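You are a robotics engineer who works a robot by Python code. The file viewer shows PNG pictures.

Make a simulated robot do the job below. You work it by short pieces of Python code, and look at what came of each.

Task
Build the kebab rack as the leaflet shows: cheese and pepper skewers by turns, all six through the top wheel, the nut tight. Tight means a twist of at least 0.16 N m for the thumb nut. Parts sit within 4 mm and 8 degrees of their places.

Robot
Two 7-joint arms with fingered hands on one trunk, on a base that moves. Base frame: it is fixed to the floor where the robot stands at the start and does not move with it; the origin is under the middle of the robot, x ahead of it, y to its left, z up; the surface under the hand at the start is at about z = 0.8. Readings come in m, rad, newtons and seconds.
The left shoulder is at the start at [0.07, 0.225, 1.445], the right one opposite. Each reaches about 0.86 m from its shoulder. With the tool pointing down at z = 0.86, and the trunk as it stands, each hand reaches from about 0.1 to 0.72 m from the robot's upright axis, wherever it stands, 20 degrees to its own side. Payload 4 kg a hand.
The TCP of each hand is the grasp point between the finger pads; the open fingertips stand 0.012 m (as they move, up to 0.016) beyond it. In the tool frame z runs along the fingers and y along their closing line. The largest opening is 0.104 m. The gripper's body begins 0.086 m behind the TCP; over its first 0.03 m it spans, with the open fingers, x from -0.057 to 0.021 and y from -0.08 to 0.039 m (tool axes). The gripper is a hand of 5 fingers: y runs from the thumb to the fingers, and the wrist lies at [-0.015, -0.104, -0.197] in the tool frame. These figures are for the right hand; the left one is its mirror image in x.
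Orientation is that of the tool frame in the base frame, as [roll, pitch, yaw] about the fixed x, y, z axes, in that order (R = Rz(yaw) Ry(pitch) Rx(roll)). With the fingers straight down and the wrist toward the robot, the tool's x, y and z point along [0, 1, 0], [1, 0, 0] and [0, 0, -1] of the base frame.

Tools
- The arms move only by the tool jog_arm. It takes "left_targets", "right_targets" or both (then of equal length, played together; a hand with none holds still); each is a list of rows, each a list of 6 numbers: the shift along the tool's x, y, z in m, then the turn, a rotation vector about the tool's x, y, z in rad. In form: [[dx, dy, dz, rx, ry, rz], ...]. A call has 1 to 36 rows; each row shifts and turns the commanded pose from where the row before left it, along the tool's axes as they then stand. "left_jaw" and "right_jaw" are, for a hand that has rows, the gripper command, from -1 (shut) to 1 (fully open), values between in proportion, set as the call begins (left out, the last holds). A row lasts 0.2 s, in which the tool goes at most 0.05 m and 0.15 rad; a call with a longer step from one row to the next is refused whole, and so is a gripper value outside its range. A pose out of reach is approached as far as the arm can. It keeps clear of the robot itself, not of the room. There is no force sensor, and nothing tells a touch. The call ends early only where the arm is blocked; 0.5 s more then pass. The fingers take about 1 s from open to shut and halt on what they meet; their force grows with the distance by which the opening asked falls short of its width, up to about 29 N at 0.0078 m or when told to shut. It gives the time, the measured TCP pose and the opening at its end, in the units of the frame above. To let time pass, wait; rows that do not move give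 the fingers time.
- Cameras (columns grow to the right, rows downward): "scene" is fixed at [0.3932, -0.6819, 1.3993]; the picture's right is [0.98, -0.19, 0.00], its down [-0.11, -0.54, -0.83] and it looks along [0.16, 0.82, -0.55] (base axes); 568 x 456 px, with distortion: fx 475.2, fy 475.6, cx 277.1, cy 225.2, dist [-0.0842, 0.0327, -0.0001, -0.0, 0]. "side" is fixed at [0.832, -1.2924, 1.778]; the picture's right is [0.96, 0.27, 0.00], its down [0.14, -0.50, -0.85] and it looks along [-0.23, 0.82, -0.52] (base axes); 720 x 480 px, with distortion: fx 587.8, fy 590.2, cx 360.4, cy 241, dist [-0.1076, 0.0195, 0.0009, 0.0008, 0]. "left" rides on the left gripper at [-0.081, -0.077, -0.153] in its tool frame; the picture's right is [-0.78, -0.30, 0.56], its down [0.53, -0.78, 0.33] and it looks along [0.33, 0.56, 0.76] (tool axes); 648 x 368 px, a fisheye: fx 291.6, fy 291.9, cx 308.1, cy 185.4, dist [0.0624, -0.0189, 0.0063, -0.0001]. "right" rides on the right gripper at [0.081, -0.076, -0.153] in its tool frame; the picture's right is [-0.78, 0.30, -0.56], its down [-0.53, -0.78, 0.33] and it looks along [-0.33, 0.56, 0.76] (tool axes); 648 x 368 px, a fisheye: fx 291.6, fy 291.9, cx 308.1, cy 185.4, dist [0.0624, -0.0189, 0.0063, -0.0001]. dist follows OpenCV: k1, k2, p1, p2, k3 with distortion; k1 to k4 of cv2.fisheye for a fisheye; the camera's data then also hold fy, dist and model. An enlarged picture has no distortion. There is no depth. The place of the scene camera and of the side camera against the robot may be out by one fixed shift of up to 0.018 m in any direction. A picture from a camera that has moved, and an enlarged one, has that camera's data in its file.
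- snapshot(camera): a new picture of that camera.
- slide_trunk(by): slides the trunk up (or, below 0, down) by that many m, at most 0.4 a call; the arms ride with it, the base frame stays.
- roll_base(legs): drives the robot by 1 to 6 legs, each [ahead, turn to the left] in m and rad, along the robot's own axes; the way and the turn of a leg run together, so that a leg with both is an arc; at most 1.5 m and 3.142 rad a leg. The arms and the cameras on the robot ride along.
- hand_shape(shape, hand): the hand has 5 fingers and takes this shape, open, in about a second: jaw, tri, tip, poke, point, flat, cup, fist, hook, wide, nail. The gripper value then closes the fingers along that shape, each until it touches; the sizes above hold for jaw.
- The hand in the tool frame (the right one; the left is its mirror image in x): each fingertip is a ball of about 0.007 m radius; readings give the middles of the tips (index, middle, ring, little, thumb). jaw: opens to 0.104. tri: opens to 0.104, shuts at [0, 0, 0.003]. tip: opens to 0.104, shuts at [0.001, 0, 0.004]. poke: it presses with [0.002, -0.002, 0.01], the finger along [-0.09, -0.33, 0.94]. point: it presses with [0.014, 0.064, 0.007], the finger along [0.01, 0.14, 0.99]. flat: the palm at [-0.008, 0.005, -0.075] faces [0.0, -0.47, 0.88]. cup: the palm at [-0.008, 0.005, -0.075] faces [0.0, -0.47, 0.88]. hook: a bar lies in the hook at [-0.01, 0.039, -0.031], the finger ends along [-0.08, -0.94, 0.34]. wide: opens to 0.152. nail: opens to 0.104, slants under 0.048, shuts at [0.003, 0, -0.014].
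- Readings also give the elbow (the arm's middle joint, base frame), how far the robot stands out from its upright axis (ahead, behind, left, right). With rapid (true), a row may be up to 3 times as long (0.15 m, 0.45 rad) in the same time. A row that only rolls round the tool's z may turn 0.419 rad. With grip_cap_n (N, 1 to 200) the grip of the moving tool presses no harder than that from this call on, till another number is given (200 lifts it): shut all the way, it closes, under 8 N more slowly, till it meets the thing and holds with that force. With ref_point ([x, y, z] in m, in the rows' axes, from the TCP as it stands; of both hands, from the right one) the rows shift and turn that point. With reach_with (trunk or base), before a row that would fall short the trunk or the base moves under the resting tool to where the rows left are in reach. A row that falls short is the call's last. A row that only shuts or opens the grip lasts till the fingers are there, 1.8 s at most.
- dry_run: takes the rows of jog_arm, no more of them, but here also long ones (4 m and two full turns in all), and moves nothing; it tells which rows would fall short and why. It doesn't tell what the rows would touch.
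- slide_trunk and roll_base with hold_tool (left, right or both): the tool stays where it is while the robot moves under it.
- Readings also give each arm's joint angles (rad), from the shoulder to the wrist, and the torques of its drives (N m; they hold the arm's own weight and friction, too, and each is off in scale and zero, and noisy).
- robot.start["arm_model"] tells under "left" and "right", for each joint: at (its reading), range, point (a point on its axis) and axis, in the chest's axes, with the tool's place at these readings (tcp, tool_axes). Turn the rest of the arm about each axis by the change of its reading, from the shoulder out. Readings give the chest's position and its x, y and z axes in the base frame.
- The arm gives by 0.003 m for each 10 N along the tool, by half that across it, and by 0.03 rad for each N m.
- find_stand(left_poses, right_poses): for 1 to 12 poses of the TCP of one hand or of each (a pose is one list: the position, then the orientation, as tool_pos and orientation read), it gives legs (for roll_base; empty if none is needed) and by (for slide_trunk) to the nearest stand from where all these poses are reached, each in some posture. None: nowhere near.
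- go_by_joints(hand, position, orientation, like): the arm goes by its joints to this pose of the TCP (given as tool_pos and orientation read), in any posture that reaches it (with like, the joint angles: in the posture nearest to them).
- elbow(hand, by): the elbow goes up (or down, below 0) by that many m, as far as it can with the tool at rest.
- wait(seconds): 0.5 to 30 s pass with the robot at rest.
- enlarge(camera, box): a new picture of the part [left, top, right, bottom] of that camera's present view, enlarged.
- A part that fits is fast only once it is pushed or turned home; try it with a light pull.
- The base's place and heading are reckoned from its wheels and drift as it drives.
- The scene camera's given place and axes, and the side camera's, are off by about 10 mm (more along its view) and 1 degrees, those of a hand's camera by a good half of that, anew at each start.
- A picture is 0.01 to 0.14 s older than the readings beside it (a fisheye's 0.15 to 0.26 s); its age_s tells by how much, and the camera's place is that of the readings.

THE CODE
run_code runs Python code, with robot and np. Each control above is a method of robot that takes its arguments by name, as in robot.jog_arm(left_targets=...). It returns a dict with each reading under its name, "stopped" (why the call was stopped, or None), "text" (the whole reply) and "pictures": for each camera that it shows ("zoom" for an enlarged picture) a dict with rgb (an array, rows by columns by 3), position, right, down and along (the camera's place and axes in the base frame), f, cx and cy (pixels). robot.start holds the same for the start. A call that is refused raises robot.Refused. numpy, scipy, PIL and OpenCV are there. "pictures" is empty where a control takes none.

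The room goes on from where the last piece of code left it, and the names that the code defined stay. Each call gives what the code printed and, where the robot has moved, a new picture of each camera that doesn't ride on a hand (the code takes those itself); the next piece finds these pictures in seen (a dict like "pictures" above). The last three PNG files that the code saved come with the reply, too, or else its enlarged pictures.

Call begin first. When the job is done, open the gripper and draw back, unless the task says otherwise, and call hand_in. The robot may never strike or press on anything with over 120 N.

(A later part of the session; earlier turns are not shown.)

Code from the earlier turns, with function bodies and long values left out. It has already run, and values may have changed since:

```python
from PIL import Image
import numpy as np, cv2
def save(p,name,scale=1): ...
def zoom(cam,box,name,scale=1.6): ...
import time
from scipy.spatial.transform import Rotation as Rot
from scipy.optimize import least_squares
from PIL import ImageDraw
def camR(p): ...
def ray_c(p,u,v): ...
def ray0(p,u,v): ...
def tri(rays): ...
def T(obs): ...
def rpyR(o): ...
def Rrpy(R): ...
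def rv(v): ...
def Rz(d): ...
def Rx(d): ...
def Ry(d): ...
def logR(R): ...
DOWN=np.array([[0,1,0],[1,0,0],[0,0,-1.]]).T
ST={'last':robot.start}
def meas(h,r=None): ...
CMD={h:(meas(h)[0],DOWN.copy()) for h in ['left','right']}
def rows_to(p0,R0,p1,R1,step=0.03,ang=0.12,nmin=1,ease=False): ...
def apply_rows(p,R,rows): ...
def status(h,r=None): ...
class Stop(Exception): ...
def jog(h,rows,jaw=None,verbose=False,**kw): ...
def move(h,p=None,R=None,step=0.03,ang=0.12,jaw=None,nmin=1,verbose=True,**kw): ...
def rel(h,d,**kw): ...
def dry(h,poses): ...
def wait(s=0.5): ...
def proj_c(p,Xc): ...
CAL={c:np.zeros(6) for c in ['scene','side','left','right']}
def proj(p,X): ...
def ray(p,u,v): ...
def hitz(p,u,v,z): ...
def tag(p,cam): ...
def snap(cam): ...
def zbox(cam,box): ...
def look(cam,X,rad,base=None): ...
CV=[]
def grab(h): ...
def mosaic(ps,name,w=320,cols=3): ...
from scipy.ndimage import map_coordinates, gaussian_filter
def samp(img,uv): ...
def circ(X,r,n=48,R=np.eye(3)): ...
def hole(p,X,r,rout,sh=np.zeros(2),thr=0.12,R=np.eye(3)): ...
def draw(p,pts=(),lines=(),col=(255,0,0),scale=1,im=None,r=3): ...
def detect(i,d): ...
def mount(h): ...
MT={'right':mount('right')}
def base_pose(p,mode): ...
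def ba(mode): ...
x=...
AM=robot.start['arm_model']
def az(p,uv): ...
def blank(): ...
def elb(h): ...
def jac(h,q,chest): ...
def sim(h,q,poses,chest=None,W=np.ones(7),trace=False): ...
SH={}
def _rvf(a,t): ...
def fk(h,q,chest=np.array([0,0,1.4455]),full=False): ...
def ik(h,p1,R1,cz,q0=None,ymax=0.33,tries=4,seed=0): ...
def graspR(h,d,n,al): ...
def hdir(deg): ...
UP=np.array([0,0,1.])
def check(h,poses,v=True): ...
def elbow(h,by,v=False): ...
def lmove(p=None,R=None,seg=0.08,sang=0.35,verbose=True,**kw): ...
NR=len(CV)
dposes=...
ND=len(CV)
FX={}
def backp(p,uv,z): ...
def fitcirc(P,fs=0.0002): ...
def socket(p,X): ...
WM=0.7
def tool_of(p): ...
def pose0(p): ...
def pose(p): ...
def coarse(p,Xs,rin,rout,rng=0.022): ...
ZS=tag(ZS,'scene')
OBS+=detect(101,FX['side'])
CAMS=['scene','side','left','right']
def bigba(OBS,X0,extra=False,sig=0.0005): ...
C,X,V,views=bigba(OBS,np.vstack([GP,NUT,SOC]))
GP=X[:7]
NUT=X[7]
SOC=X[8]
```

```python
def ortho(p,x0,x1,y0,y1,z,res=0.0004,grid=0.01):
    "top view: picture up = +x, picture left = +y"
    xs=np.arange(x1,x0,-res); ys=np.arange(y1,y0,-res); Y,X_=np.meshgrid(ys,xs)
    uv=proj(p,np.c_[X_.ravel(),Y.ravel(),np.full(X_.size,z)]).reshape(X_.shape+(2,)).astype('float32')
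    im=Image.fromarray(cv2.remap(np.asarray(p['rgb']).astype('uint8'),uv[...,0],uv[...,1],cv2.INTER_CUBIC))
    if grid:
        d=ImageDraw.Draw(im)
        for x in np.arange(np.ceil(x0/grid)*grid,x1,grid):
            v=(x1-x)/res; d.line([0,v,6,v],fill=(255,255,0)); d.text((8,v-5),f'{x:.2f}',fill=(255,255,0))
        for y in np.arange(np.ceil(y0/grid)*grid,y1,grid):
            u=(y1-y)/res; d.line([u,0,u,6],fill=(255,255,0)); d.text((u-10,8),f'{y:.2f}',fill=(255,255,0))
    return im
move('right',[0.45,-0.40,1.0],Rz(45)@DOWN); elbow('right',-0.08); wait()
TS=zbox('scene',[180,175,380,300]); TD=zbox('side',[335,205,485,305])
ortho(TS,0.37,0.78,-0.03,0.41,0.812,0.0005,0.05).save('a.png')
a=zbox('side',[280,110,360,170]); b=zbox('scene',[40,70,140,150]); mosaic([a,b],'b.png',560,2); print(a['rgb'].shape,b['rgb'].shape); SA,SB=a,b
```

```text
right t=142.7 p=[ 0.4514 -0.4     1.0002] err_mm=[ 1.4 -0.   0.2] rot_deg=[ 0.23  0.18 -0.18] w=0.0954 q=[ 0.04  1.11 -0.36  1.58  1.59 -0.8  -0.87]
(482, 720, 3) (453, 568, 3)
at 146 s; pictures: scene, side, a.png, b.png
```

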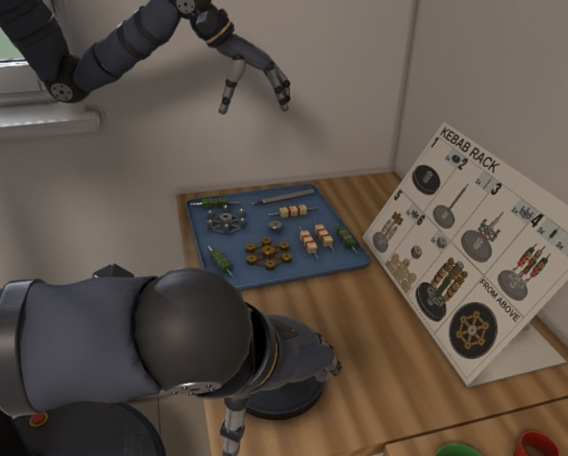

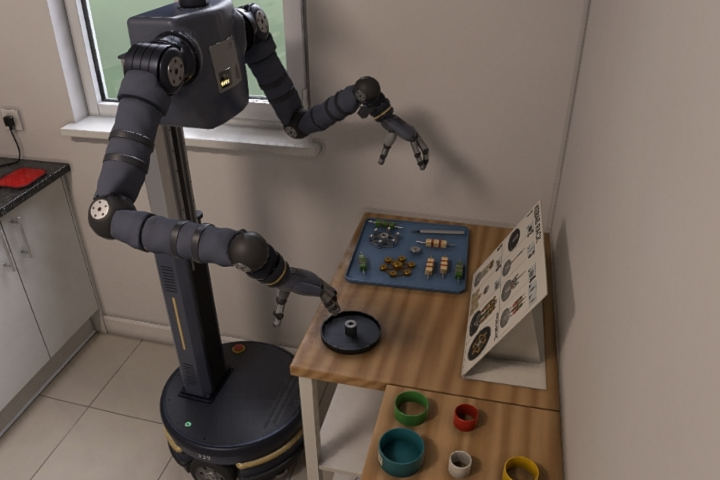

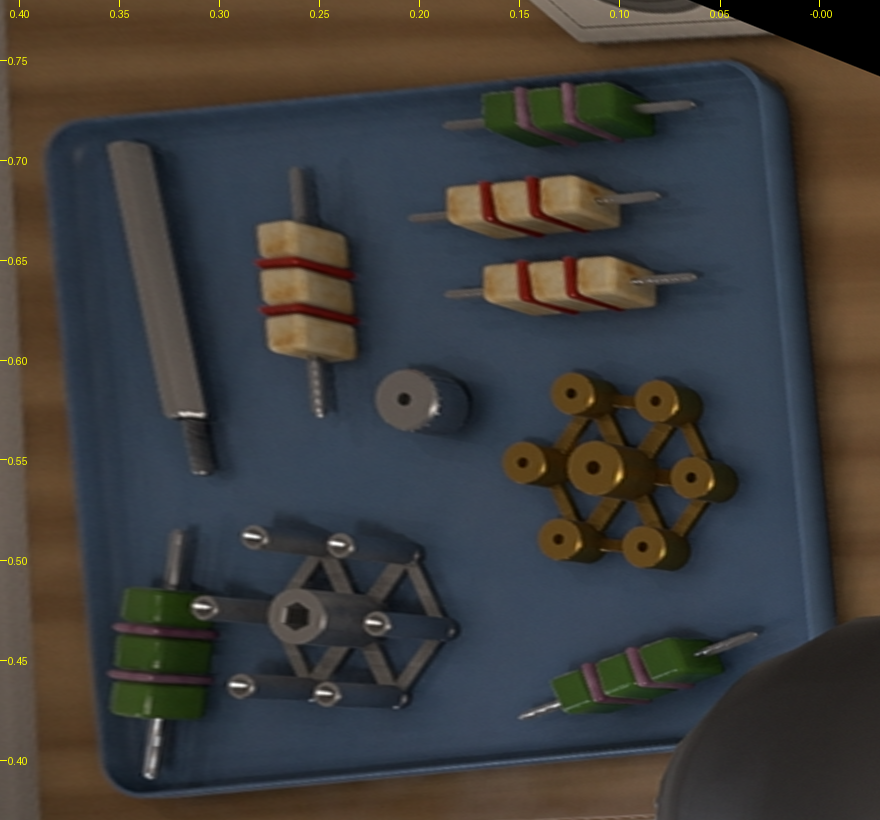

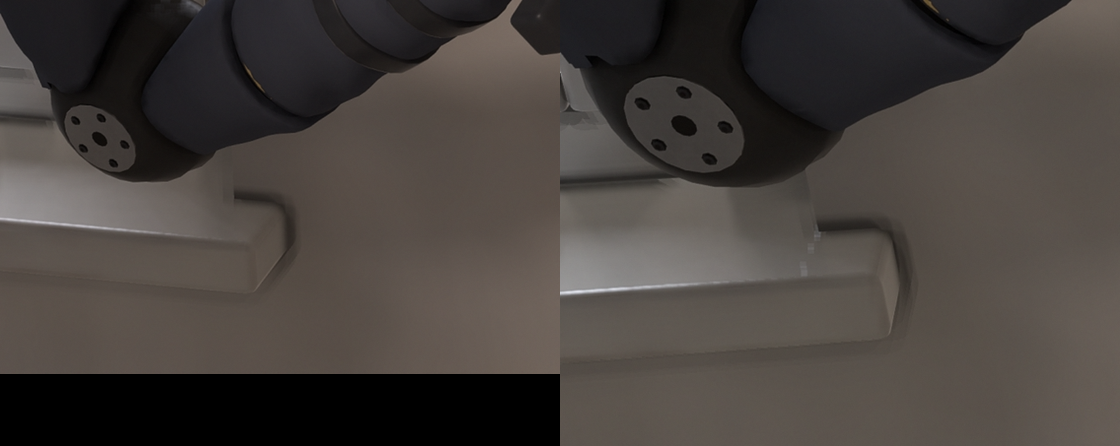

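```python
k=720/560; k2=568/560
for a,b in [((250,241),(878,273)),((254,291),(888,335)),((280,203),(886,232))]:
    print(tri([ray(SA,a[0]*k,a[1]*k),ray(SB,(b[0]-560)*k2,b[1]*k2)]))
pa=np.array([0.543,0.304,0.809]); pb=np.array([0.708,0.340,0.809]); d=(pa-pb)/np.linalg.norm(pa-pb); print(np.degrees(np.arctan2(d[1],d[0])),np.linalg.norm(pa-pb))
for h,dd,al,s in [('right',d,45,0.115),('right',d,30,0.115),('right',d,0,0.10),('left',-d,0,0.07),('left',-d,-20,0.07),('left',d,0,0.07)]:
    for cz in [1.35,1.25,1.15]:
        ok,q,e,m=ik(h,pb+d*s,graspR(h,dd,UP,al),cz,tries=2); print(h,al,cz,ok,q.round(2),e,round(m,2))
blank()
```

```text
(array([0.2035, 0.3697, 1.0328]), [np.float64(0.0012682868576542002), np.float64(0.0012682868576544765)])
(array([0.2017, 0.376 , 1.0027]), [np.float64(0.0002759594506261644), np.float64(0.00027595945062621293)])
(array([0.1994, 0.429 , 1.0302]), [np.float64(0.0014258076620714455), np.float64(0.0014258076620711163)])
-167.69198418257207 0.16888161534045076
right 45 1.35 False [ 0.81 -0.35 -1.57  0.5   1.27 -0.1  -1.36] [ 0.2899 -0.0927  1.1419] 0.05
right 45 1.25 False [ 0.96 -0.35 -1.57  0.63  0.95 -0.24 -0.92] [ 0.3176 -0.0927  1.0757] 0.05
right 45 1.15 False [ 1.14 -0.35 -1.57  0.76  0.95 -0.42 -0.76] [ 0.3453 -0.0927  1.024 ] 0.05
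right 30 1.35 False [ 0.88 -0.35 -1.57  0.49  1.53 -0.3  -1.42] [ 0.3034 -0.0927  1.157 ] 0.05
right 30 1.25 False [ 1.03 -0.35 -1.57  0.6   1.41 -0.42 -1.15] [ 0.3302 -0.0927  1.0952] 0.05
right 30 1.15 False [ 1.22 -0.35 -1.57  0.7   1.42 -0.56 -0.99] [ 0.3543 -0.0927  1.0457] 0.05
right 0 1.35 False [ 0.99 -0.35 -1.57  0.43  1.83 -0.64 -1.33] [ 0.3223 -0.0927  1.1826] 0.05
right 0 1.25 False [ 1.13 -0.35 -1.57  0.49  1.86 -0.75 -1.21] [ 0.3442 -0.0927  1.1216] 0.05
right 0 1.15 False [ 1.3  -0.35 -1.57  0.54  1.92 -0.86 -1.1 ] [ 0.3616 -0.0927  1.0684] 0.05
left 0 1.35 False [ 0.97  0.03 -0.54  0.13 -0.12 -1.29  2.07] [0.3525 0.224  1.1788] 0.09
left 0 1.25 True [ 0.91  0.04 -0.19  0.55 -0.44 -1.64  1.87] [0.3423 0.2353 1.0632] 0.37
left 0 1.15 True [ 0.91 -0.13  0.28  0.89 -0.96 -1.78  1.52] [0.3412 0.1862 0.9653] 0.23
left -20 1.35 True [ 0.7   0.05 -0.3   0.55 -0.52 -1.26  2.28] [0.2979 0.2346 1.111 ] 0.45
left -20 1.25 True [ 0.6   0.03 -0.13  1.04 -0.62 -1.54  1.99] [0.2728 0.2332 0.9893] 0.43
left -20 1.15 True [ 0.65 -0.05  0.01  1.28 -0.77 -1.71  1.72] [0.2848 0.2074 0.8996] 0.3
left 0 1.35 False [ 0.96  0.33 -0.57  0.13  1.43 -1.16 -1.95] [0.338  0.3217 1.1828] 0.09
left 0 1.25 False [ 1.09  0.33 -0.07  0.15  0.88 -1.38 -1.85] [0.3557 0.3302 1.1218] 0.11
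left 0 1.15 True [ 0.97  0.32  0.13  0.69  0.72 -1.73 -1.59] [0.3384 0.3301 0.9886] 0.27
at 146 s; pictures: a.png
```

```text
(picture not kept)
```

```python
def handcaps(h,shape,w):
    u=w*500; C=[]
    def ch(pts,rs):
        for i in range(len(pts)-1): C.append((pts[i],pts[i+1],rs[i],rs[i+1]))
    ch([(0,-u-7.5,3),(0,-u*0.9-21,-15),(2,-u*0.45-37,-50),(3,-43,-92)],[7.5,9,12,16])
    xi=0.5 if shape=='tip' else 8
    ch([(xi,u+7,4),((xi+9)/2,u*0.95+20,-11),(9,u*0.6+32,-36),(10,28,-78)],[7.5,8.5,10,13])
    if shape=='tip': ch([(-9,-3.5,-46),(-9,9,-30),(-10,38,-34),(-10,28,-80)],[7.5,8.5,10,13])
    else: xm=-8.7 if shape=='tri' else -11; ch([(xm,u+7,4),(-10,u*0.95+22,-11),(-11,u*0.6+36,-37),(-10,28,-80)],[7.5,8.5,10,13])
    if shape=='jaw':
        ch([(-27,u+8,0),(-28,u*0.95+22,-13),(-28,u*0.6+33,-38),(-28,27,-78)],[7.5,8.5,10,13]); ch([(-42,u+9,-12),(-43,u*0.95+20,-22),(-44,u*0.6+26,-42),(-44,22,-72)],[7,8,9,12])
    else:
        ch([(-25,-7,-55),(-26,2,-35),(-27,29,-35),(-28,27,-78)],[7.5,8.5,10,13]); ch([(-36,-8,-61),(-39,-2,-44),(-42,20,-39),(-44,22,-72)],[7,8,9,12])
    ch([(5,22,-82),(0,-50,-130)],[16,24]); ch([(-18,22,-82),(-15,-50,-130)],[16,24]); ch([(-42,18,-76),(-33,-50,-130)],[15,24])
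    ch([(-15,-62,-141),(-15,-104,-197)],[42,45]); ch([(86,-82,-158),(40,-85,-170)],[24,10])
    m=np.array([1 if h=='right' else -1,1,1])
    return [(np.array(a)*m/1000,np.array(b)*m/1000,r1/1000,r2/1000) for a,b,r1,r2 in C]
def handsph(h,shape,w,p,R,elbow=None):
    P=[];r=[]
    for a,b,r1,r2 in handcaps(h,shape,w):
        n=max(2,int(np.linalg.norm(b-a)/(0.5*min(r1,r2)))+1); s=np.linspace(0,1,n)
        P.append(p+(a+(b-a)*s[:,None])@R.T); r.append(r1+(r2-r1)*s)
    if elbow is not None:
        a=p+R@np.array([-0.015 if h=='right' else 0.015,-0.104,-0.197]); s=np.linspace(0,1,12); P.append(a+(np.array(elbow)-a)*s[:,None]); r.append(0.047+0.018*s)
    return np.vstack(P),np.concatenate(r)
def gap(A,B):
    D=np.linalg.norm(A[0][:,None]-B[0][None],axis=2)-A[1][:,None]-B[1][None]; return D.min()
def drawsph(p,S,scale=1,im=None):
    im=draw(p,scale=scale,im=im); d=ImageDraw.Draw(im); o,R=pose(p); uv=proj(p,S[0])*scale; z=(S[0]-o)@R[:,2]
    for (u,v),r,zz in zip(uv,S[1],z):
        if zz>0.03: q=p['f']*r/zz*scale; d.ellipse([u-q,v-q,u+q,v+q],outline=(255,255,0))
    return im
pp=np.array([0.501,-0.1707,1.0293])
mosaic([drawsph(SH[s][i],handsph('right',s,0.02,pp,DOWN)) for s,i in [('tri',0),('tri',2),('tip',0),('tip',2)]],'a.png',500,2)
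```

```text
at 146 s; pictures: a.png
```

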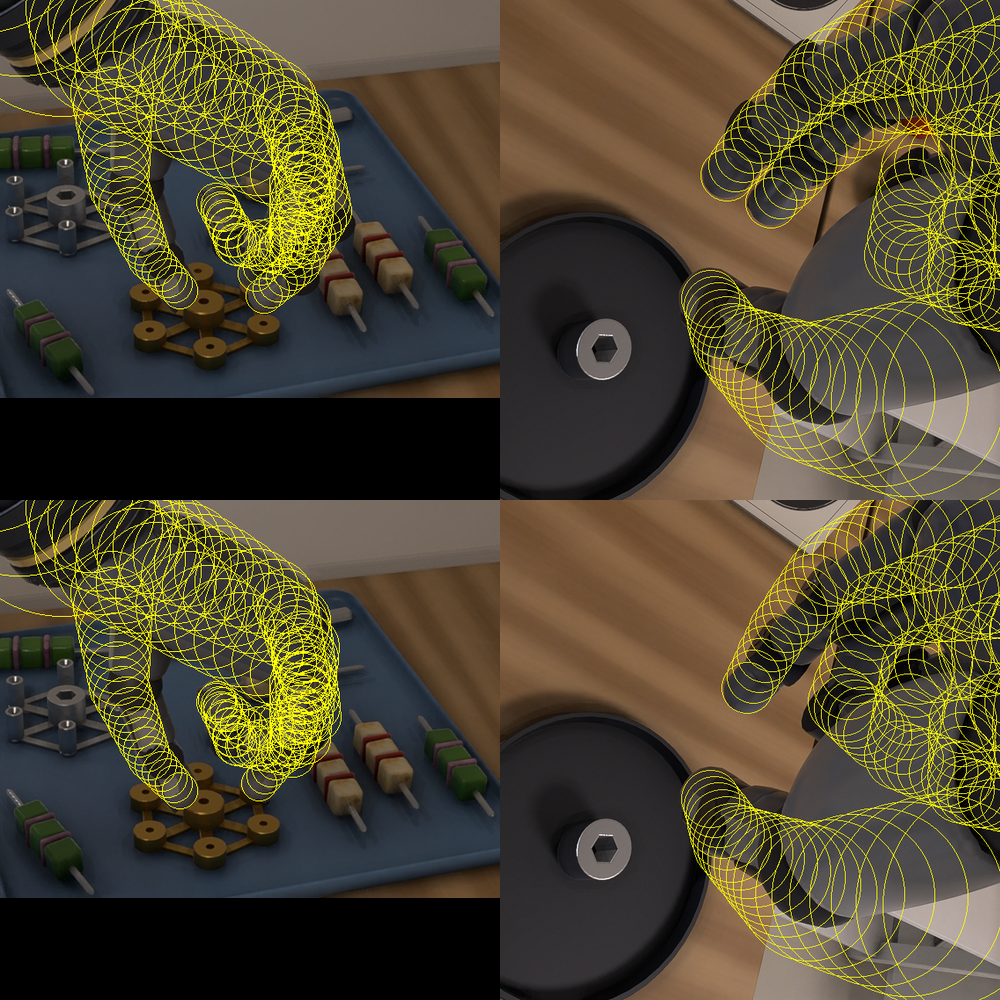

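```python
SHAPE={'left':'jaw','right':'jaw'}
def chestp(): return np.array([0,0,ST['last']['chest position'][2]])
def armsph(h,q,chest,w=None,shape=None):
    p,R,pts,_=fk(h,q,chest,True); w=ST['last'][h+'_width'] if w is None else w
    H=handsph(h,shape or SHAPE[h],w,p,R,pts[3]); s=np.linspace(0,1,8); U=pts[1]+(pts[3]-pts[1])*s[:,None]
    return np.vstack([H[0],U]),np.r_[H[1],np.full(8,0.068)]
def boxd(P,lo,hi): return np.linalg.norm(np.maximum(np.maximum(np.array(lo)-P,P-np.array(hi)),0),axis=1)
LN=np.array([-0.83,-0.05,0.555]); LN/=np.linalg.norm(LN)
def envgap(S):
    P,r=S; g={}
    g['wall']=(0.42+0.035*(P[:,0]-0.3)-P[:,1]-r).min(); g['sill']=(boxd(P,[-1,0.37,1.0],[0.205,0.6,1.035])-r).min()
    g['table']=(boxd(P,[0.36,-0.9,0],[1,0.45,0.80])-r).min()
    m=(P[:,1]<0.16+r)&(P[:,1]>-0.33-r)&(P[:,2]<1.06+r); g['leaf']=((P[m]-[0.755,0.12,0.80])@LN-r[m]).min() if m.any() else 1
    if len(OBST[0]): g['obst']=gap(S,OBST)
    return g
OBST=(np.zeros((0,3)),np.zeros(0))
def other(h): return 'left' if h=='right' else 'right'
def check(h,poses,v=True,q0=None,chest=None,w=None):
    chest=chestp() if chest is None else chest
    q,sh,tr=sim(h,ST['last'][h+'_joint angles'] if q0 is None else q0,poses,chest,trace=True); Q=np.array([t[0] for t in tr]); lo,hi=np.array(AM[h]['range']).T
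    O=armsph(other(h),ST['last'][other(h)+'_joint angles'],chest); G={}
    for qq in list(Q[::3])+[Q[-1]]:
        S=armsph(h,qq,chest,w); g=envgap(S); g['arm']=gap(S,O)
        for k in g: G[k]=min(G.get(k,9),g[k])
    if v: print(f"sim {h}: short {sh*1000:.1f} margin {np.minimum(Q-lo,hi-Q).min(0).round(2)} q {q.round(2)} elbow {tr[-1][1].round(3)}",{k:int(G[k]*1000) for k in G})
    return sh,G,q,tr
LIM={'wall':0.012,'sill':0.012,'table':0.004,'leaf':0.015,'obst':0.0,'arm':0.004}
def go(h,p=None,R=None,seg=0.10,sang=0.45,verbose=True,skip=(),**kw):
    p0,R0=CMD[h]; p1=p0 if p is None else np.array(p,float); R1=R0 if R is None else R
    w=logR(R0.T@R1); n=max(1,int(np.ceil(np.linalg.norm(p1-p0)/seg)),int(np.ceil(np.linalg.norm(w)/sang)))
    for i in range(1,n+1):
        pt,Rt=p0+(p1-p0)*i/n,R0@rv(w*i/n)
        for k in range(6):
            sh,G,q,tr=check(h,[(pt,Rt)],False)
            if h=='right' or min(G['wall'],G['sill'])>0.028 or tr[-1][1][1]<0.25: break
            e0=ST['last']['left_elbow'][1]; elbow(h,-0.012)
            if ST['last']['left_elbow'][1]>e0-0.002: break
        sh,G,q,tr=check(h,[(pt,Rt)],False)
        bad={k:round(float(G[k]),4) for k in G if G[k]<LIM[k] and k not in skip}
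        if bad or sh>0.003: print(status(h),elb(h)); check(h,[(pt,Rt)]); raise Stop(f'{h} segment {i}/{n} not run: {bad} short {sh:.4f}')
        move(h,pt,Rt,verbose=False,**kw)
    if verbose: print(status(h),elb(h))
def shape(h,s):
    r=robot.hand_shape(shape=s,hand=h); ST['last']=r; SHAPE[h]=s
def grip(h,w,**kw):
    r=jog(h,[[0]*6],jaw=max(-1,min(1,2*w/0.104-1)),**kw); return r
def trunk(by,hold=None):
    r=robot.slide_trunk(by=by,**({'hold_tool':hold} if hold else {})); z0=ST['last']['chest position'][2]; ST['last']=r
    for h in CMD:
        if hold not in (h,'both'): CMD[h]=(CMD[h][0]+[0,0,by],CMD[h][1])
    print('chest',r['chest position'],r['stopped']); print(status('left'),elb('left')); print(status('right'),elb('right'))
# hand-over search for the post: top end direction dT, left normal nL, right normal nR
CZ=1.24
def rot_about(a,deg): return rv(np.array(a)/np.linalg.norm(a)*np.radians(deg))
out=[]
t0=time.time()
for az in [180,150,120]:
  for el in [0,25]:
    dT=np.cos(np.radians(el))*hdir(az)+np.sin(np.radians(el))*UP; n0=UP-dT*(UP@dT); n0/=np.linalg.norm(n0)
    for aL in [30,60]:
        nL=rot_about(dT,aL)@n0; c=np.array([0.53,0.0,1.0]); RL=graspR('left',-dT,nL,0); pL=c-0.03*dT
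        okL,qL,eL,mL=ik('left',pL,RL,CZ,q0=[0.6,0.03,-0.13,1.04,-0.62,-1.54,1.99],ymax=0.28,tries=1)
        for rel_ in [-90,-150]:
            nR=rot_about(dT,aL+rel_)@n0; RR_=graspR('right',dT,nR,30); pR=c+0.03*dT
            okR,qR,eR,mR=ik('right',pR,RR_,CZ,q0=[0.3,0.5,-0.3,1.3,1.2,-0.8,-1.0],tries=1); ch=np.array([0,0,CZ])
            print(az,el,aL,rel_,'L',okL,round(mL,2),'R',okR,round(mR,2),'gap',round(gap(armsph('left',qL,ch,0.012,'tri'),armsph('right',qR,ch,0.03,'tri')),3),qL.round(1),qR.round(1),nL.round(2))
blank()
```

```text
180 0 30 -90 L True 0.3 R True 0.66 gap 0.005 [ 1.7  0.2 -1.8  1.4  1.7 -1.5  2.7] [ 0.1  0.3 -0.3  1.8  1.8 -0.8 -1.6] [0.   0.5  0.87]
180 0 30 -150 L True 0.3 R True 0.05 gap 0.025 [ 1.7  0.2 -1.8  1.4  1.7 -1.5  2.7] [ 0.1 -0.1 -0.2  1.2  2.8 -1.3 -2.2] [0.   0.5  0.87]
180 0 60 -90 L True 0.16 R True 0.49 gap 0.005 [ 0.9  0.2 -0.6  1.5  1.  -1.9  2.4] [ 0.6  0.6 -0.8  2.   1.2 -0.6 -0.8] [0.   0.87 0.5 ]
180 0 60 -150 L True 0.16 R True 0.44 gap 0.024 [ 0.9  0.2 -0.6  1.5  1.  -1.9  2.4] [ 0.1  0.1 -0.2  1.5  2.4 -1.  -2.1] [0.   0.87 0.5 ]
180 25 30 -90 L True 0.18 R True 0.61 gap 0.005 [ 1.6 -0.  -1.8  0.8  2.  -1.8  2.3] [ 0.3  0.4 -0.4  1.9  1.6 -0.7 -0.8] [0.37 0.5  0.78]
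180 25 30 -150 L True 0.18 R True 0.05 gap 0.025 [ 1.6 -0.  -1.8  0.8  2.  -1.8  2.3] [-0.1 -0.1 -0.3  1.6  2.8 -0.7 -2.1] [0.37 0.5  0.78]
180 25 60 -90 L True 0.14 R True 0.65 gap 0.005 [ 1.1  0.2 -0.9  1.1  1.5 -1.9  2.4] [ 0.7  0.6 -0.8  1.9  1.4 -0.9 -0.5] [0.21 0.87 0.45]
180 25 60 -150 L True 0.14 R True 0.48 gap 0.024 [ 1.1  0.2 -0.9  1.1  1.5 -1.9  2.4] [-0.   0.1 -0.2  1.8  2.  -0.6 -1.4] [0.21 0.87 0.45]
150 0 30 -90 L True 0.51 R True 0.47 gap 0.005 [ 1.7  0.2 -1.8  1.3  1.6 -1.5  2.2] [ 0.   0.3 -0.6  2.  -0.2 -0.2  0.2] [0.25 0.43 0.87]
150 0 30 -150 L True 0.51 R True 0.5 gap 0.024 [ 1.7  0.2 -1.8  1.3  1.6 -1.5  2.2] [ 0.3  0.1 -0.9  1.2  0.6  1.5 -0.1] [0.25 0.43 0.87]
150 0 60 -90 L True 0.23 R True 0.32 gap 0.005 [ 1.1  0.2 -0.9  1.2  1.3 -1.8  1.9] [ 0.6  0.5 -1.   2.2  0.  -0.9  0.3] [0.43 0.75 0.5 ]
150 0 60 -150 L True 0.23 R True 0.8 gap 0.024 [ 1.1  0.2 -0.9  1.2  1.3 -1.8  1.9] [ 0.2  0.4 -1.   1.7  0.9  0.8 -0.6] [0.43 0.75 0.5 ]
150 25 30 -90 L True 0.13 R True 0.37 gap 0.005 [ 1.6 -0.2 -1.8  0.6  1.8 -1.9  1.8] [ 0.3  0.5 -0.8  2.1 -0.3 -0.5  1. ] [0.57 0.25 0.78]
150 25 30 -150 L True 0.13 R True 0.52 gap 0.024 [ 1.6 -0.2 -1.8  0.6  1.8 -1.9  1.8] [ 0.2  0.1 -1.   1.5  1.1  1.2 -0.4] [0.57 0.25 0.78]
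150 25 60 -90 L True 0.15 R True 0.39 gap 0.005 [ 1.5 -0.  -1.6  0.5  2.  -1.9  1.7] [ 0.8  0.6 -1.   2.1  0.5 -0.9  0.5] [0.62 0.64 0.45]
150 25 60 -150 L True 0.15 R True 0.6 gap 0.024 [ 1.5 -0.  -1.6  0.5  2.  -1.9  1.7] [ 0.1  0.3 -0.9  1.9  1.4  0.6 -0.9] [0.62 0.64 0.45]
120 0 30 -90 L True 0.54 R True 0.58 gap 0.005 [ 1.6  0.2 -1.7  1.3  1.5 -1.5  1.7] [ 0.3  0.2 -1.1  1.9  1.9  1.  -2.1] [0.43 0.25 0.87]
120 0 30 -150 L True 0.54 R True 0.1 gap 0.024 [ 1.6  0.2 -1.7  1.3  1.5 -1.5  1.7] [ 0.6 -0.  -1.4  0.9  1.2  1.9 -0.8] [0.43 0.25 0.87]
120 0 60 -90 L True 0.38 R True 0.47 gap 0.005 [ 1.5  0.1 -1.6  0.8  1.9 -1.6  1.3] [ 0.4  0.1 -1.   2.  -0.6 -1.4  0.4] [0.75 0.43 0.5 ]
120 0 60 -150 L True 0.38 R True 0.53 gap 0.024 [ 1.5  0.1 -1.6  0.8  1.9 -1.6  1.3] [ 0.2  0.1 -1.   1.5  1.1  1.2 -1.2] [0.75 0.43 0.5 ]
120 25 30 -90 L True 0.19 R True 0.46 gap 0.005 [ 1.6 -0.2 -1.8  0.8  1.6 -1.8  1.4] [ 0.3  0.2 -1.   2.  -0.9 -1.1  1.2] [ 0.62 -0.07  0.78]
120 25 30 -150 L True 0.19 R False 0.05 gap 0.023 [ 1.6 -0.2 -1.8  0.8  1.6 -1.8  1.4] [ 0.6 -0.1 -1.4  1.2  1.5  2.  -0.8] [ 0.62 -0.07  0.78]
120 25 60 -90 L False 0.05 R True 0.39 gap -0.009 [ 1.5 -0.3 -2.2  0.2  2.3 -2.   1.1] [ 0.7  0.3 -1.   2.1 -0.1 -1.5  0.9] [0.86 0.25 0.45]
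120 25 60 -150 L False 0.05 R True 0.5 gap 0.009 [ 1.5 -0.3 -2.2  0.2  2.3 -2.   1.1] [ 0.3  0.1 -1.1  1.7  1.5  1.3 -1.2] [0.86 0.25 0.45]
at 146 s; pictures: a.png
```

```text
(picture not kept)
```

```python
go('right',[0.50,-0.33,1.20],Rz(30)@DOWN)
go('left',[0.58,0.10,1.17],Rz(20)@DOWN)
for k in range(4):
    if ST['last']['left_elbow'][1]<0.26: break
    elbow('left',-0.012,True)
for dz in [0,0.05,0.1,0.15,0.2]:
    print(dz,{h:{k:int(v*1000) for k,v in envgap(armsph(h,ST['last'][h+'_joint angles'],chestp()-[0,0,dz])).items()} for h in CMD})
blank()
```

```text
right t=151.1 p=[ 0.5012 -0.3294  1.2006] err_mm=[1.2 0.6 0.6] rot_deg=[-0.03 -0.06 -0.02] w=0.0954 q=[ 0.33  0.87 -0.03  1.96  1.12 -1.47 -0.13] elbow [0.1583, -0.4791, 1.2492] out [0.607, 0.27, 0.367, 0.554]
left t=153.3 p=[0.581  0.1007 1.1704] err_mm=[1.  0.7 0.4] rot_deg=[ 0.12  0.01 -0.05] w=0.1040 q=[ 0.7   0.17 -0.65  1.76  0.02 -1.85  0.92] elbow [0.2946, 0.2721, 1.2045] out [0.652, 0.27, 0.336, 0.554]
left t=154.1 p=[0.5821 0.0992 1.1702] err_mm=[ 2.1 -0.8  0.2] rot_deg=[ 0.12  0.01 -0.11] w=0.1040 q=[ 0.66  0.11 -0.58  1.75 -0.06 -1.84  0.83] elbow [0.2844, 0.2466, 1.1942] out [0.652, 0.27, 0.314, 0.555] None
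0 {'left': {'wall': 102, 'sill': 147, 'table': 333, 'leaf': 1000}, 'right': {'wall': 569, 'sill': 654, 'table': 389, 'leaf': 1000}}
0.05 {'left': {'wall': 102, 'sill': 113, 'table': 284, 'leaf': 1000}, 'right': {'wall': 569, 'sill': 627, 'table': 339, 'leaf': 1000}}
0.1 {'left': {'wall': 102, 'sill': 88, 'table': 235, 'leaf': 236}, 'right': {'wall': 569, 'sill': 602, 'table': 289, 'leaf': 1000}}
0.15 {'left': {'wall': 102, 'sill': 73, 'table': 187, 'leaf': 207}, 'right': {'wall': 569, 'sill': 581, 'table': 239, 'leaf': 311}}
0.2 {'left': {'wall': 102, 'sill': 64, 'table': 140, 'leaf': 180}, 'right': {'wall': 569, 'sill': 562, 'table': 189, 'leaf': 283}}
at 154 s; pictures: scene, side, a.png
```

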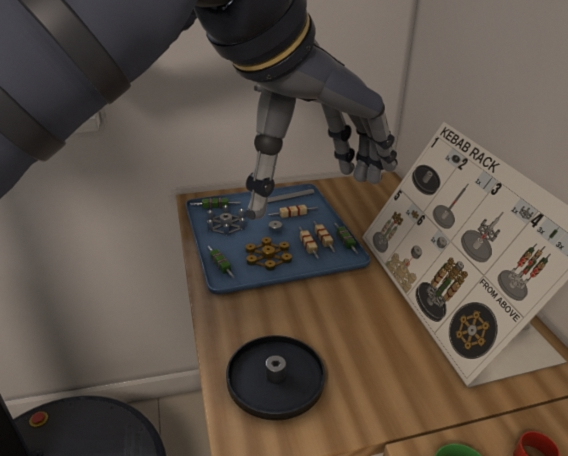

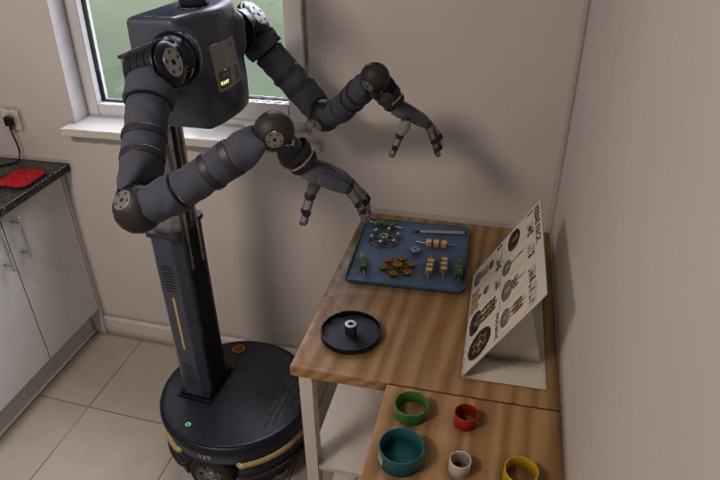

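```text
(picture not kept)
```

```python
trunk(-0.2)
shape('left','tri'); grip('left',0.04)
PD=(pa-pb)/np.linalg.norm(pa-pb)
Rp=graspR('left',-PD,UP,0); print(Rp, np.degrees(logR(Rp@DOWN.T)))
pg=pb+PD*0.065
path=[([0.60,0.24,0.92],Rz(50)@DOWN),(pg+[0,0,0.07],Rp),(pg+[0,0,0.008],Rp)]
check('left',path[:2]); check('left',path); print(dry('left',path)['text']); blank()
```

```text
chest [-0.0003, 0.0001, 1.2472] None
left t=159.2 p=[0.5804 0.1009 0.9718] err_mm=[0.4 0.9 1.8] rot_deg=[ 0.16 -0.1  -0.11] w=0.1040 q=[ 0.65  0.1  -0.57  1.76 -0.08 -1.84  0.83] elbow [0.2813, 0.2477, 0.9934] out [0.651, 0.27, 0.312, 0.554]
right t=159.2 p=[ 0.5004 -0.3288  1.0019] err_mm=[0.4 1.2 1.9] rot_deg=[ 0.1  -0.18  0.15] w=0.0954 q=[ 0.32  0.87 -0.03  1.96  1.11 -1.47 -0.14] elbow [0.1567, -0.477, 1.0488] out [0.651, 0.27, 0.312, 0.554]
[[-0.977  -0.2132 -0.    ]
 [-0.2132  0.977  -0.    ]
 [ 0.      0.     -1.    ]] [  0.      0.    102.308]
sim left: short 0.0 margin [1.74 0.47 2.01 0.75 2.43 0.13 1.25] q [ 0.91  0.07 -0.2   0.78 -0.44 -1.84  1.75] elbow [0.343 0.245 1.062] {'wall': 50, 'sill': 33, 'table': 67, 'leaf': 179, 'arm': 268}
sim left: short 0.0 margin [1.74 0.45 2.01 0.51 2.43 0.13 1.15] q [ 0.93  0.05 -0.2   0.54 -0.43 -1.65  1.86] elbow [0.346 0.236 1.066] {'wall': 50, 'sill': 33, 'table': 5, 'leaf': 179, 'arm': 268}
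every row is in reach
left fingertips at the last pose, as now bent (base frame): [[0.649, 0.355, 0.814], [0.631, 0.351, 0.814], [0.623, 0.314, 0.873], [0.611, 0.311, 0.879], [0.651, 0.299, 0.815]]
at 163 s; pictures: scene, side, a.png
```

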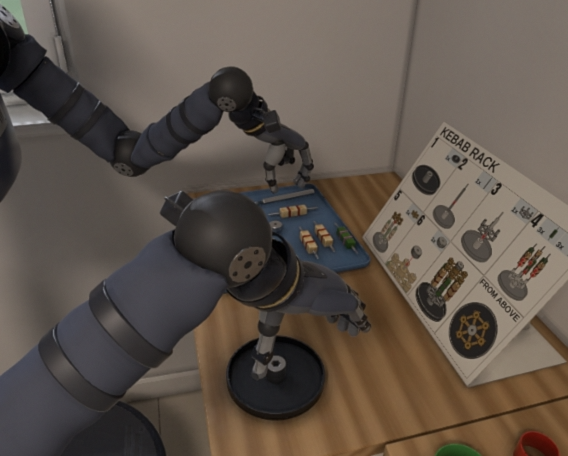

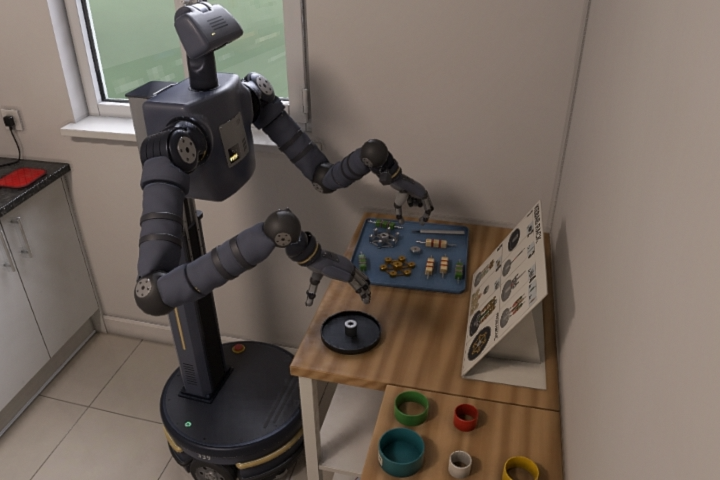

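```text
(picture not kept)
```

```python
PV=[]
pm=(pa+pb)/2
for p,R_ in [([0.60,0.24,0.92],Rz(50)@DOWN),([0.61,0.29,0.89],Rz(85)@DOWN),(pg+[-0.03,-0.005,0.07],Rp)]:
    go('left',p,R_); wait(); b=snap('left'); PV.append([look('left',pm,0.095,b),look('left',pb,0.03,b),look('left',pa+0.015*-PD,0.03,b)])
mosaic(sum(PV,[]),'a.png',400,3)
```

```text
left t=168.0 p=[0.603  0.2404 0.921 ] err_mm=[3.  0.4 1. ] rot_deg=[ 0.26  0.08 -0.03] w=0.0409 q=[ 0.59  0.2  -0.38  1.6  -0.22 -1.82  1.06] elbow [0.2678, 0.2832, 0.9875] out [0.651, 0.27, 0.35, 0.553]
left t=171.4 p=[0.6117 0.2893 0.8913] err_mm=[ 1.7 -0.7  1.3] rot_deg=[-0.25  0.14  0.15] w=0.0409 q=[ 0.7   0.09 -0.26  1.25 -0.43 -1.92  1.48] elbow [0.2923, 0.2486, 1.0038] out [0.64, 0.27, 0.355, 0.553]
left t=173.8 p=[0.6167 0.3206 0.8803] err_mm=[ 2.2 -0.5  1.3] rot_deg=[-0.08  0.22 -0.07] w=0.0409 q=[ 0.79  0.07 -0.17  1.02 -0.48 -1.94  1.69] elbow [0.3173, 0.2449, 1.0286] out [0.667, 0.27, 0.384, 0.553]
at 175 s; pictures: scene, side, a.png
```

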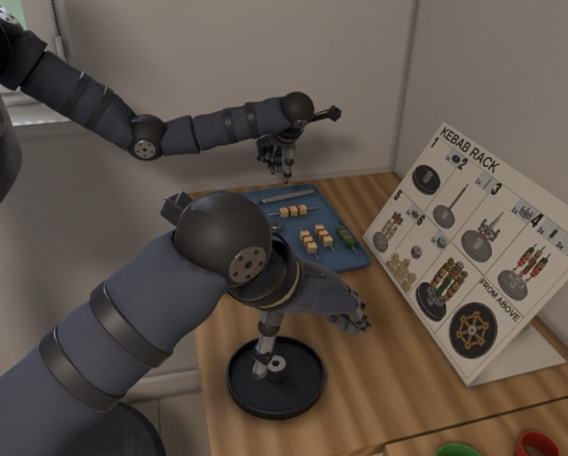

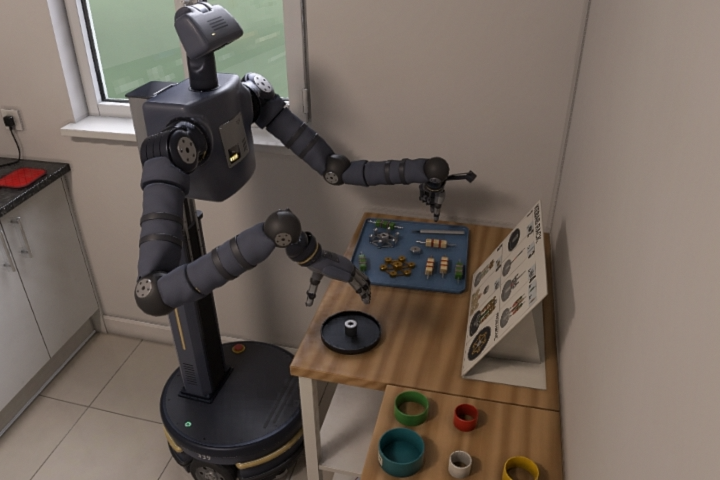

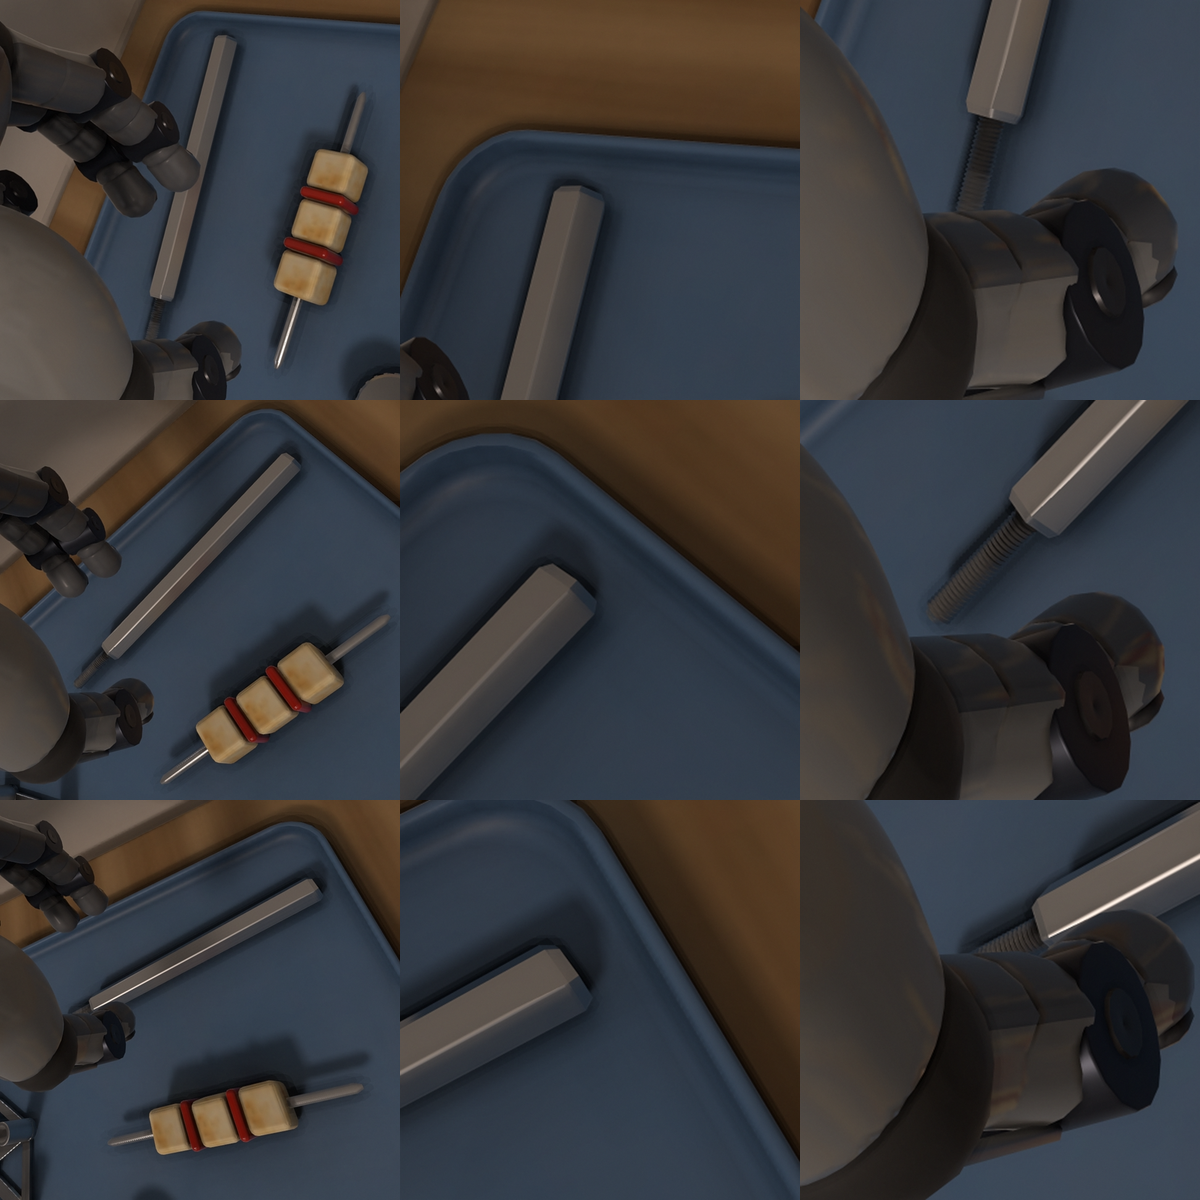

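```python
def seg(a,b,n):
    a=np.array(a,float);b=np.array(b,float); s=(np.arange(n)+.5)/n; P=a+(b-a)*s[:,None]; return P,np.tile((b-a)/np.linalg.norm(b-a),(n,1))
def cat(L): return np.vstack([l[0] for l in L]),np.vstack([l[1] for l in L])
def cylsil(c,r,z0,z1,n,xy=(0,0)):
    v=np.array([c[0]-xy[0],c[1]-xy[1]]); D=np.linalg.norm(v); a=np.arctan2(v[1],v[0]); b=np.arccos(min(0.99,0.003/D))
    return [seg([xy[0]+r*np.cos(a+s*b),xy[1]+r*np.sin(a+s*b),z0],[xy[0]+r*np.cos(a+s*b),xy[1]+r*np.sin(a+s*b),z1],n) for s in(1,-1)]
def ring(r,z,n,xy=(0,0),a0=0,a1=2*np.pi):
    a=a0+(np.arange(n)+.5)/n*(a1-a0); return np.c_[xy[0]+r*np.cos(a),xy[1]+r*np.sin(a),np.full(n,z)],np.c_[-np.sin(a),np.cos(a),0*a]
def hv(r,k,z): return np.array([r*np.cos(k*np.pi/3),r*np.sin(k*np.pi/3),z])
def m_post(s,c,z0=0.004,ends=True):
    "local z: foot to top; local x: to a corner. s: corner radius, hex length, whole length, foot radius"
    Rv,Lh,Lt,Rf=s; L=[]; vis=[c[:2]@hv(1,k+.5,0)[:2]>0.0052 for k in range(6)]
    for k in range(6):
        if vis[k] or vis[k-1]: L.append(seg(hv(Rv,k,z0),hv(Rv,k,Lh-0.003),24))
        if ends and (vis[k] if c[2]<0 else (not vis[k] and 0) or (vis[k] and abs(c[2])<0.9*np.hypot(c[0],c[1]))): L.append(seg(hv(Rf,k,0),hv(Rf,k+1,0),4))
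        if ends and vis[k]: L.append(seg(hv(Rv-0.0008,k,Lh),hv(Rv-0.0008,k+1,Lh),3))
    L+=cylsil(c,0.003,Lh+0.008,Lt-0.003,6)
    return cat(L)
def gradimg(p):
    if '_g' not in p:
        p['_g']=gaussian_filter(np.sqrt(p['rgb'].astype(float)+4)*16,(0.9,0.9,0))
    return p['_g']
def hidden(p,P):
    o,_=pose(p); hid=np.zeros(len(P),bool)
    for S in p.get('hands',[]):
        d=P-o; L=np.linalg.norm(d,axis=1); d=d/L[:,None]; V=S[0]-o; t=d@V.T; dist2=(V**2).sum(1)[None]-t**2
        hid|=((dist2<(S[1][None]+0.0015)**2)&(t>0.045)&(t<L[:,None]+0.002)).any(1)
    return hid
def fit(model,pics,o,R,s=(),free=(1,1,1,1,1,1),sfree=(),rngs=(0.003,0.002,0.001,0.0006,0.0004),gmin=1.2,v=True,prior=(0.01,0.2)):
    "free: shifts and turns along the part's own axes"
    o=np.array(o,float); s=np.array(s,float); fi=np.where(free)[0]; sf=list(sfree); pics=[p for p in pics if p is not None]; o00,R00=o.copy(),R.copy()
    for rng in rngs:
        data=[]
        for p in pics:
            oc,Rc=pose(p); c=R.T@(oc-o); Pl,Tl=model(s,c); P=o+Pl@R.T; uv=proj(p,P); tt=proj(p,P+1e-4*Tl@R.T)-uv; tt/=np.linalg.norm(tt,axis=1)[:,None]+1e-12; nn=np.c_[-tt[:,1],tt[:,0]]
            px=p['f']/((P-oc)@Rc[:,2]); m=np.maximum(rng*px,2.5); ss=np.linspace(-1,1,41); G=gradimg(p); H,W=G.shape[:2]
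            Q=uv[:,None]+nn[:,None]*(m[:,None]*ss)[...,None]
            g=np.linalg.norm(sum(samp(G,Q+0.7*nn[:,None]+k*tt[:,None])-samp(G,Q-0.7*nn[:,None]+k*tt[:,None]) for k in(-2,0,2)),axis=2)/4.2
            loc=np.zeros_like(g,bool); loc[:,1:-1]=(g[:,1:-1]>=g[:,:-2])&(g[:,1:-1]>=g[:,2:])
            sc=np.sqrt(g)*loc*np.exp(-0.9*ss**2); k=np.clip(sc.argmax(1),1,39); ii=np.arange(len(P)); a,b_,c_=g[ii,k-1],g[ii,k],g[ii,k+1]
            dk=np.clip(0.5*(a-c_)/(a-2*b_+c_-1e-9),-1,1); E=uv+nn*(m*(ss[k]+dk*0.05))[:,None]
            ok=(sc.max(1)>0)&(b_>gmin)&(uv[:,0]>6)&(uv[:,0]<W-6)&(uv[:,1]>6)&(uv[:,1]<H-6)&~hidden(p,P)
            if 'mask' in p: ok&=p['mask'](P)
            data.append((p,c,ok,E,nn,px,oc,Rc))
        def un(x):
            d=np.zeros(6); d[fi]=x[:len(fi)]; s2=s.copy(); s2[sf]+=x[len(fi):]; return o+R@d[:3],R@rv(d[3:]),s2
        def parts(x):
            o2,R2,s2=un(x); out=[]
            for p,c,ok,E,nn,px,oc,Rc in data:
                P=o2+model(s2,c)[0][ok]@R2.T; out.append(((proj_c(p,(P-oc)@Rc)-E[ok])*nn[ok]).sum(1)/px[ok])
            return out
        def res(x):
            o2,R2,s2=un(x); return np.r_[np.concatenate(parts(x)),(o2-o00)/prior[0]*2e-4,logR(R00.T@R2)/prior[1]*2e-4]
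        r=least_squares(res,np.zeros(len(fi)+len(sf)),loss='cauchy',f_scale=max(rng/4,0.00012),x_scale=1e-3); rr=parts(r.x); o,R,s=un(r.x)
    if v: print('fit',[f"{(np.abs(a)<0.0003).sum()}/{len(d[2])}:{np.median(np.abs(a))*1000 if len(a) else 0:.2f}" for a,d in zip(rr,data)])
    return o,R,s
def over(model,p,o,R,s,col=(255,0,0),im=None,scale=1):
    if p is None: return None
    P=o+model(np.array(s),R.T@(pose(p)[0]-o))[0]@R.T; return draw(p,proj(p,P[~hidden(p,P)]),col=col,r=1.5,im=im,scale=scale)
def frame(z,x):
    z=np.array(z,float)/np.linalg.norm(z); x=np.array(x,float); x=x-z*(x@z); x/=np.linalg.norm(x); return np.array([x,np.cross(z,x),z]).T
_tag=tag
def tag(p,cam):
    p=_tag(p,cam); r=ST['last']; p['hands']=[handsph(h,SHAPE[h],r[h+'_width'],*meas(h),elbow=r[h+'_elbow']) for h in CMD]; return p
for v_ in PV:
    for p in v_: p['hands']=[handsph('left','tri',0.04,*p['meas'])]
# rough ends by hand-picked pixels
k=648/400
f0=tri([ray(PV[0][1],(580-400)*k,190*k),ray(PV[1][1],(574-400)*k,(585-400)*k),ray(PV[2][1],(573-400)*k,(974-800)*k)]); print(f0)
PS=np.array([0.006,0.138,0.168,0.0045])
oP,RP,PS=fit(m_post,[v_[0] for v_ in PV]+[PV[1][1],PV[2][1],PV[0][2],PV[1][2],TS,TD],pb+[0,0,0.001],frame(PD,np.cross(UP,PD)),PS,sfree=[0,1,3])
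print(oP,RP,PS)
mosaic([over(m_post,p,oP,RP,PS) for p in [PV[1][0],PV[2][1],PV[1][2],PV[0][2]]],'a.png',560,2)
```

```text
(array([0.7079, 0.3425, 0.8137]), [np.float64(0.0003137392751290664), np.float64(0.0002772069418105514), np.float64(0.0005906556009145088)])
fit ['57/129:0.15', '82/98:0.15', '50/129:0.10', '18/98:0.21', '24/129:0.08', '18/129:0.10', '20/98:0.18', '49/129:0.31', '39/129:0.34']
[0.709  0.3382 0.8102] [[ 0.2016 -0.0128 -0.9794]
 [-0.979   0.0285 -0.2019]
 [ 0.0305  0.9995 -0.0068]] [0.0059 0.1397 0.168  0.0045]
at 175 s; pictures: a.png
```

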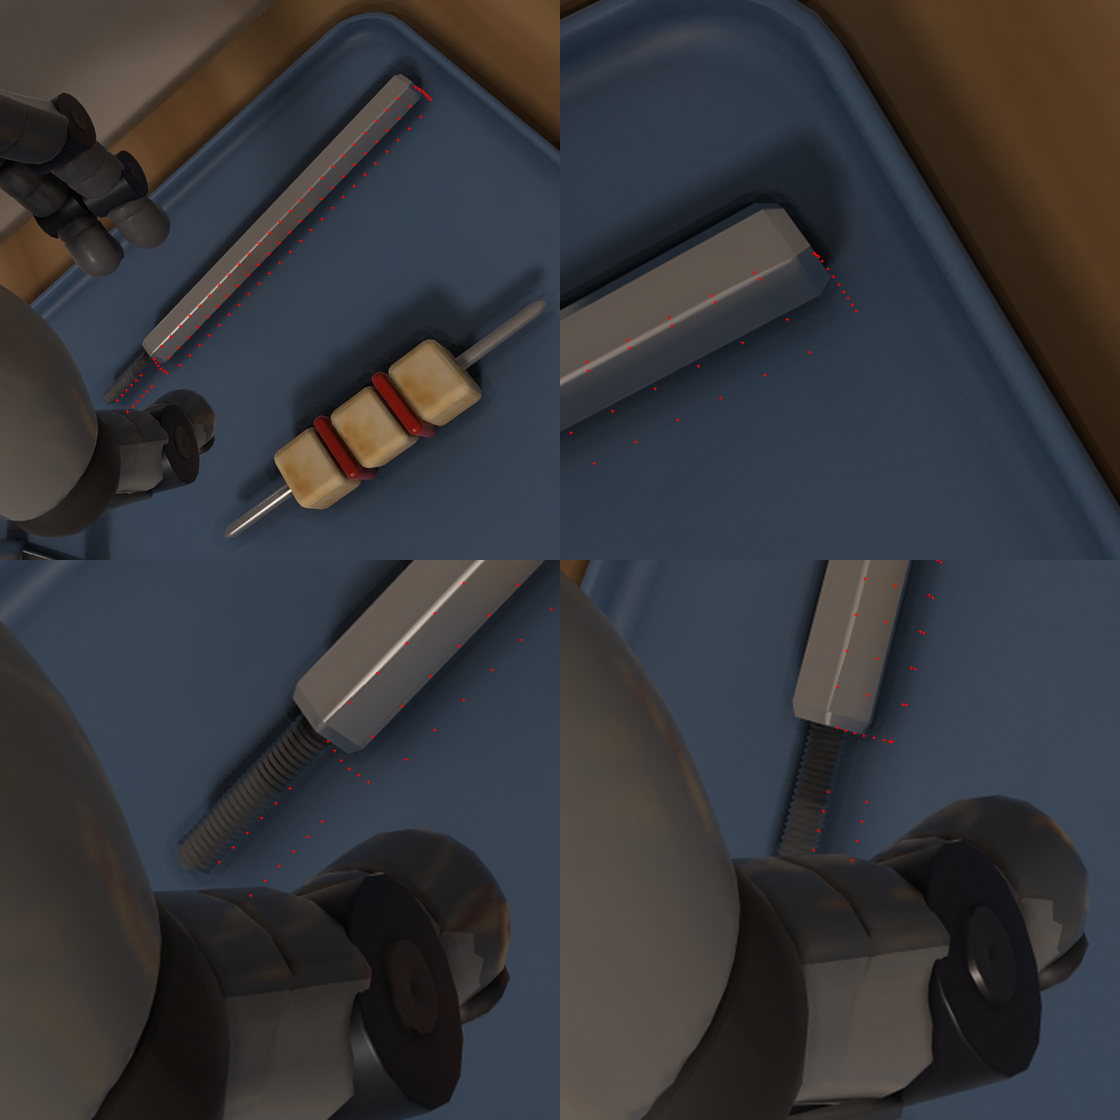

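```python
PS=np.array([0.006,0.1397,0.168,0.0045])
oP,RP,PS=fit(m_post,[v_[0] for v_ in PV]+[PV[1][1],PV[2][1],PV[0][2],PV[1][2],TS,TD],[0.708,0.3435,0.8115],frame([-0.9794,-0.2019,0],np.cross(UP,PD)),PS,sfree=[0,1,3],rngs=(0.002,0.0015,0.001,0.001,0.0006))
print(oP,RP,PS)
mosaic([over(m_post,p,oP,RP,PS) for p in [PV[1][0],PV[2][1],PV[1][2],TS]],'a.png',500,2)
```

```text
fit ['62/129:0.14', '97/129:0.09', '99/129:0.15', '20/129:0.18', '23/129:0.07', '25/129:0.12', '32/129:0.16', '56/129:0.35', '97/129:0.10']
[0.7077 0.3442 0.8112] [[ 0.2033  0.0004 -0.9791]
 [-0.979  -0.0132 -0.2033]
 [-0.013   0.9999 -0.0023]] [0.007  0.1395 0.168  0.0063]
at 175 s; pictures: a.png
```

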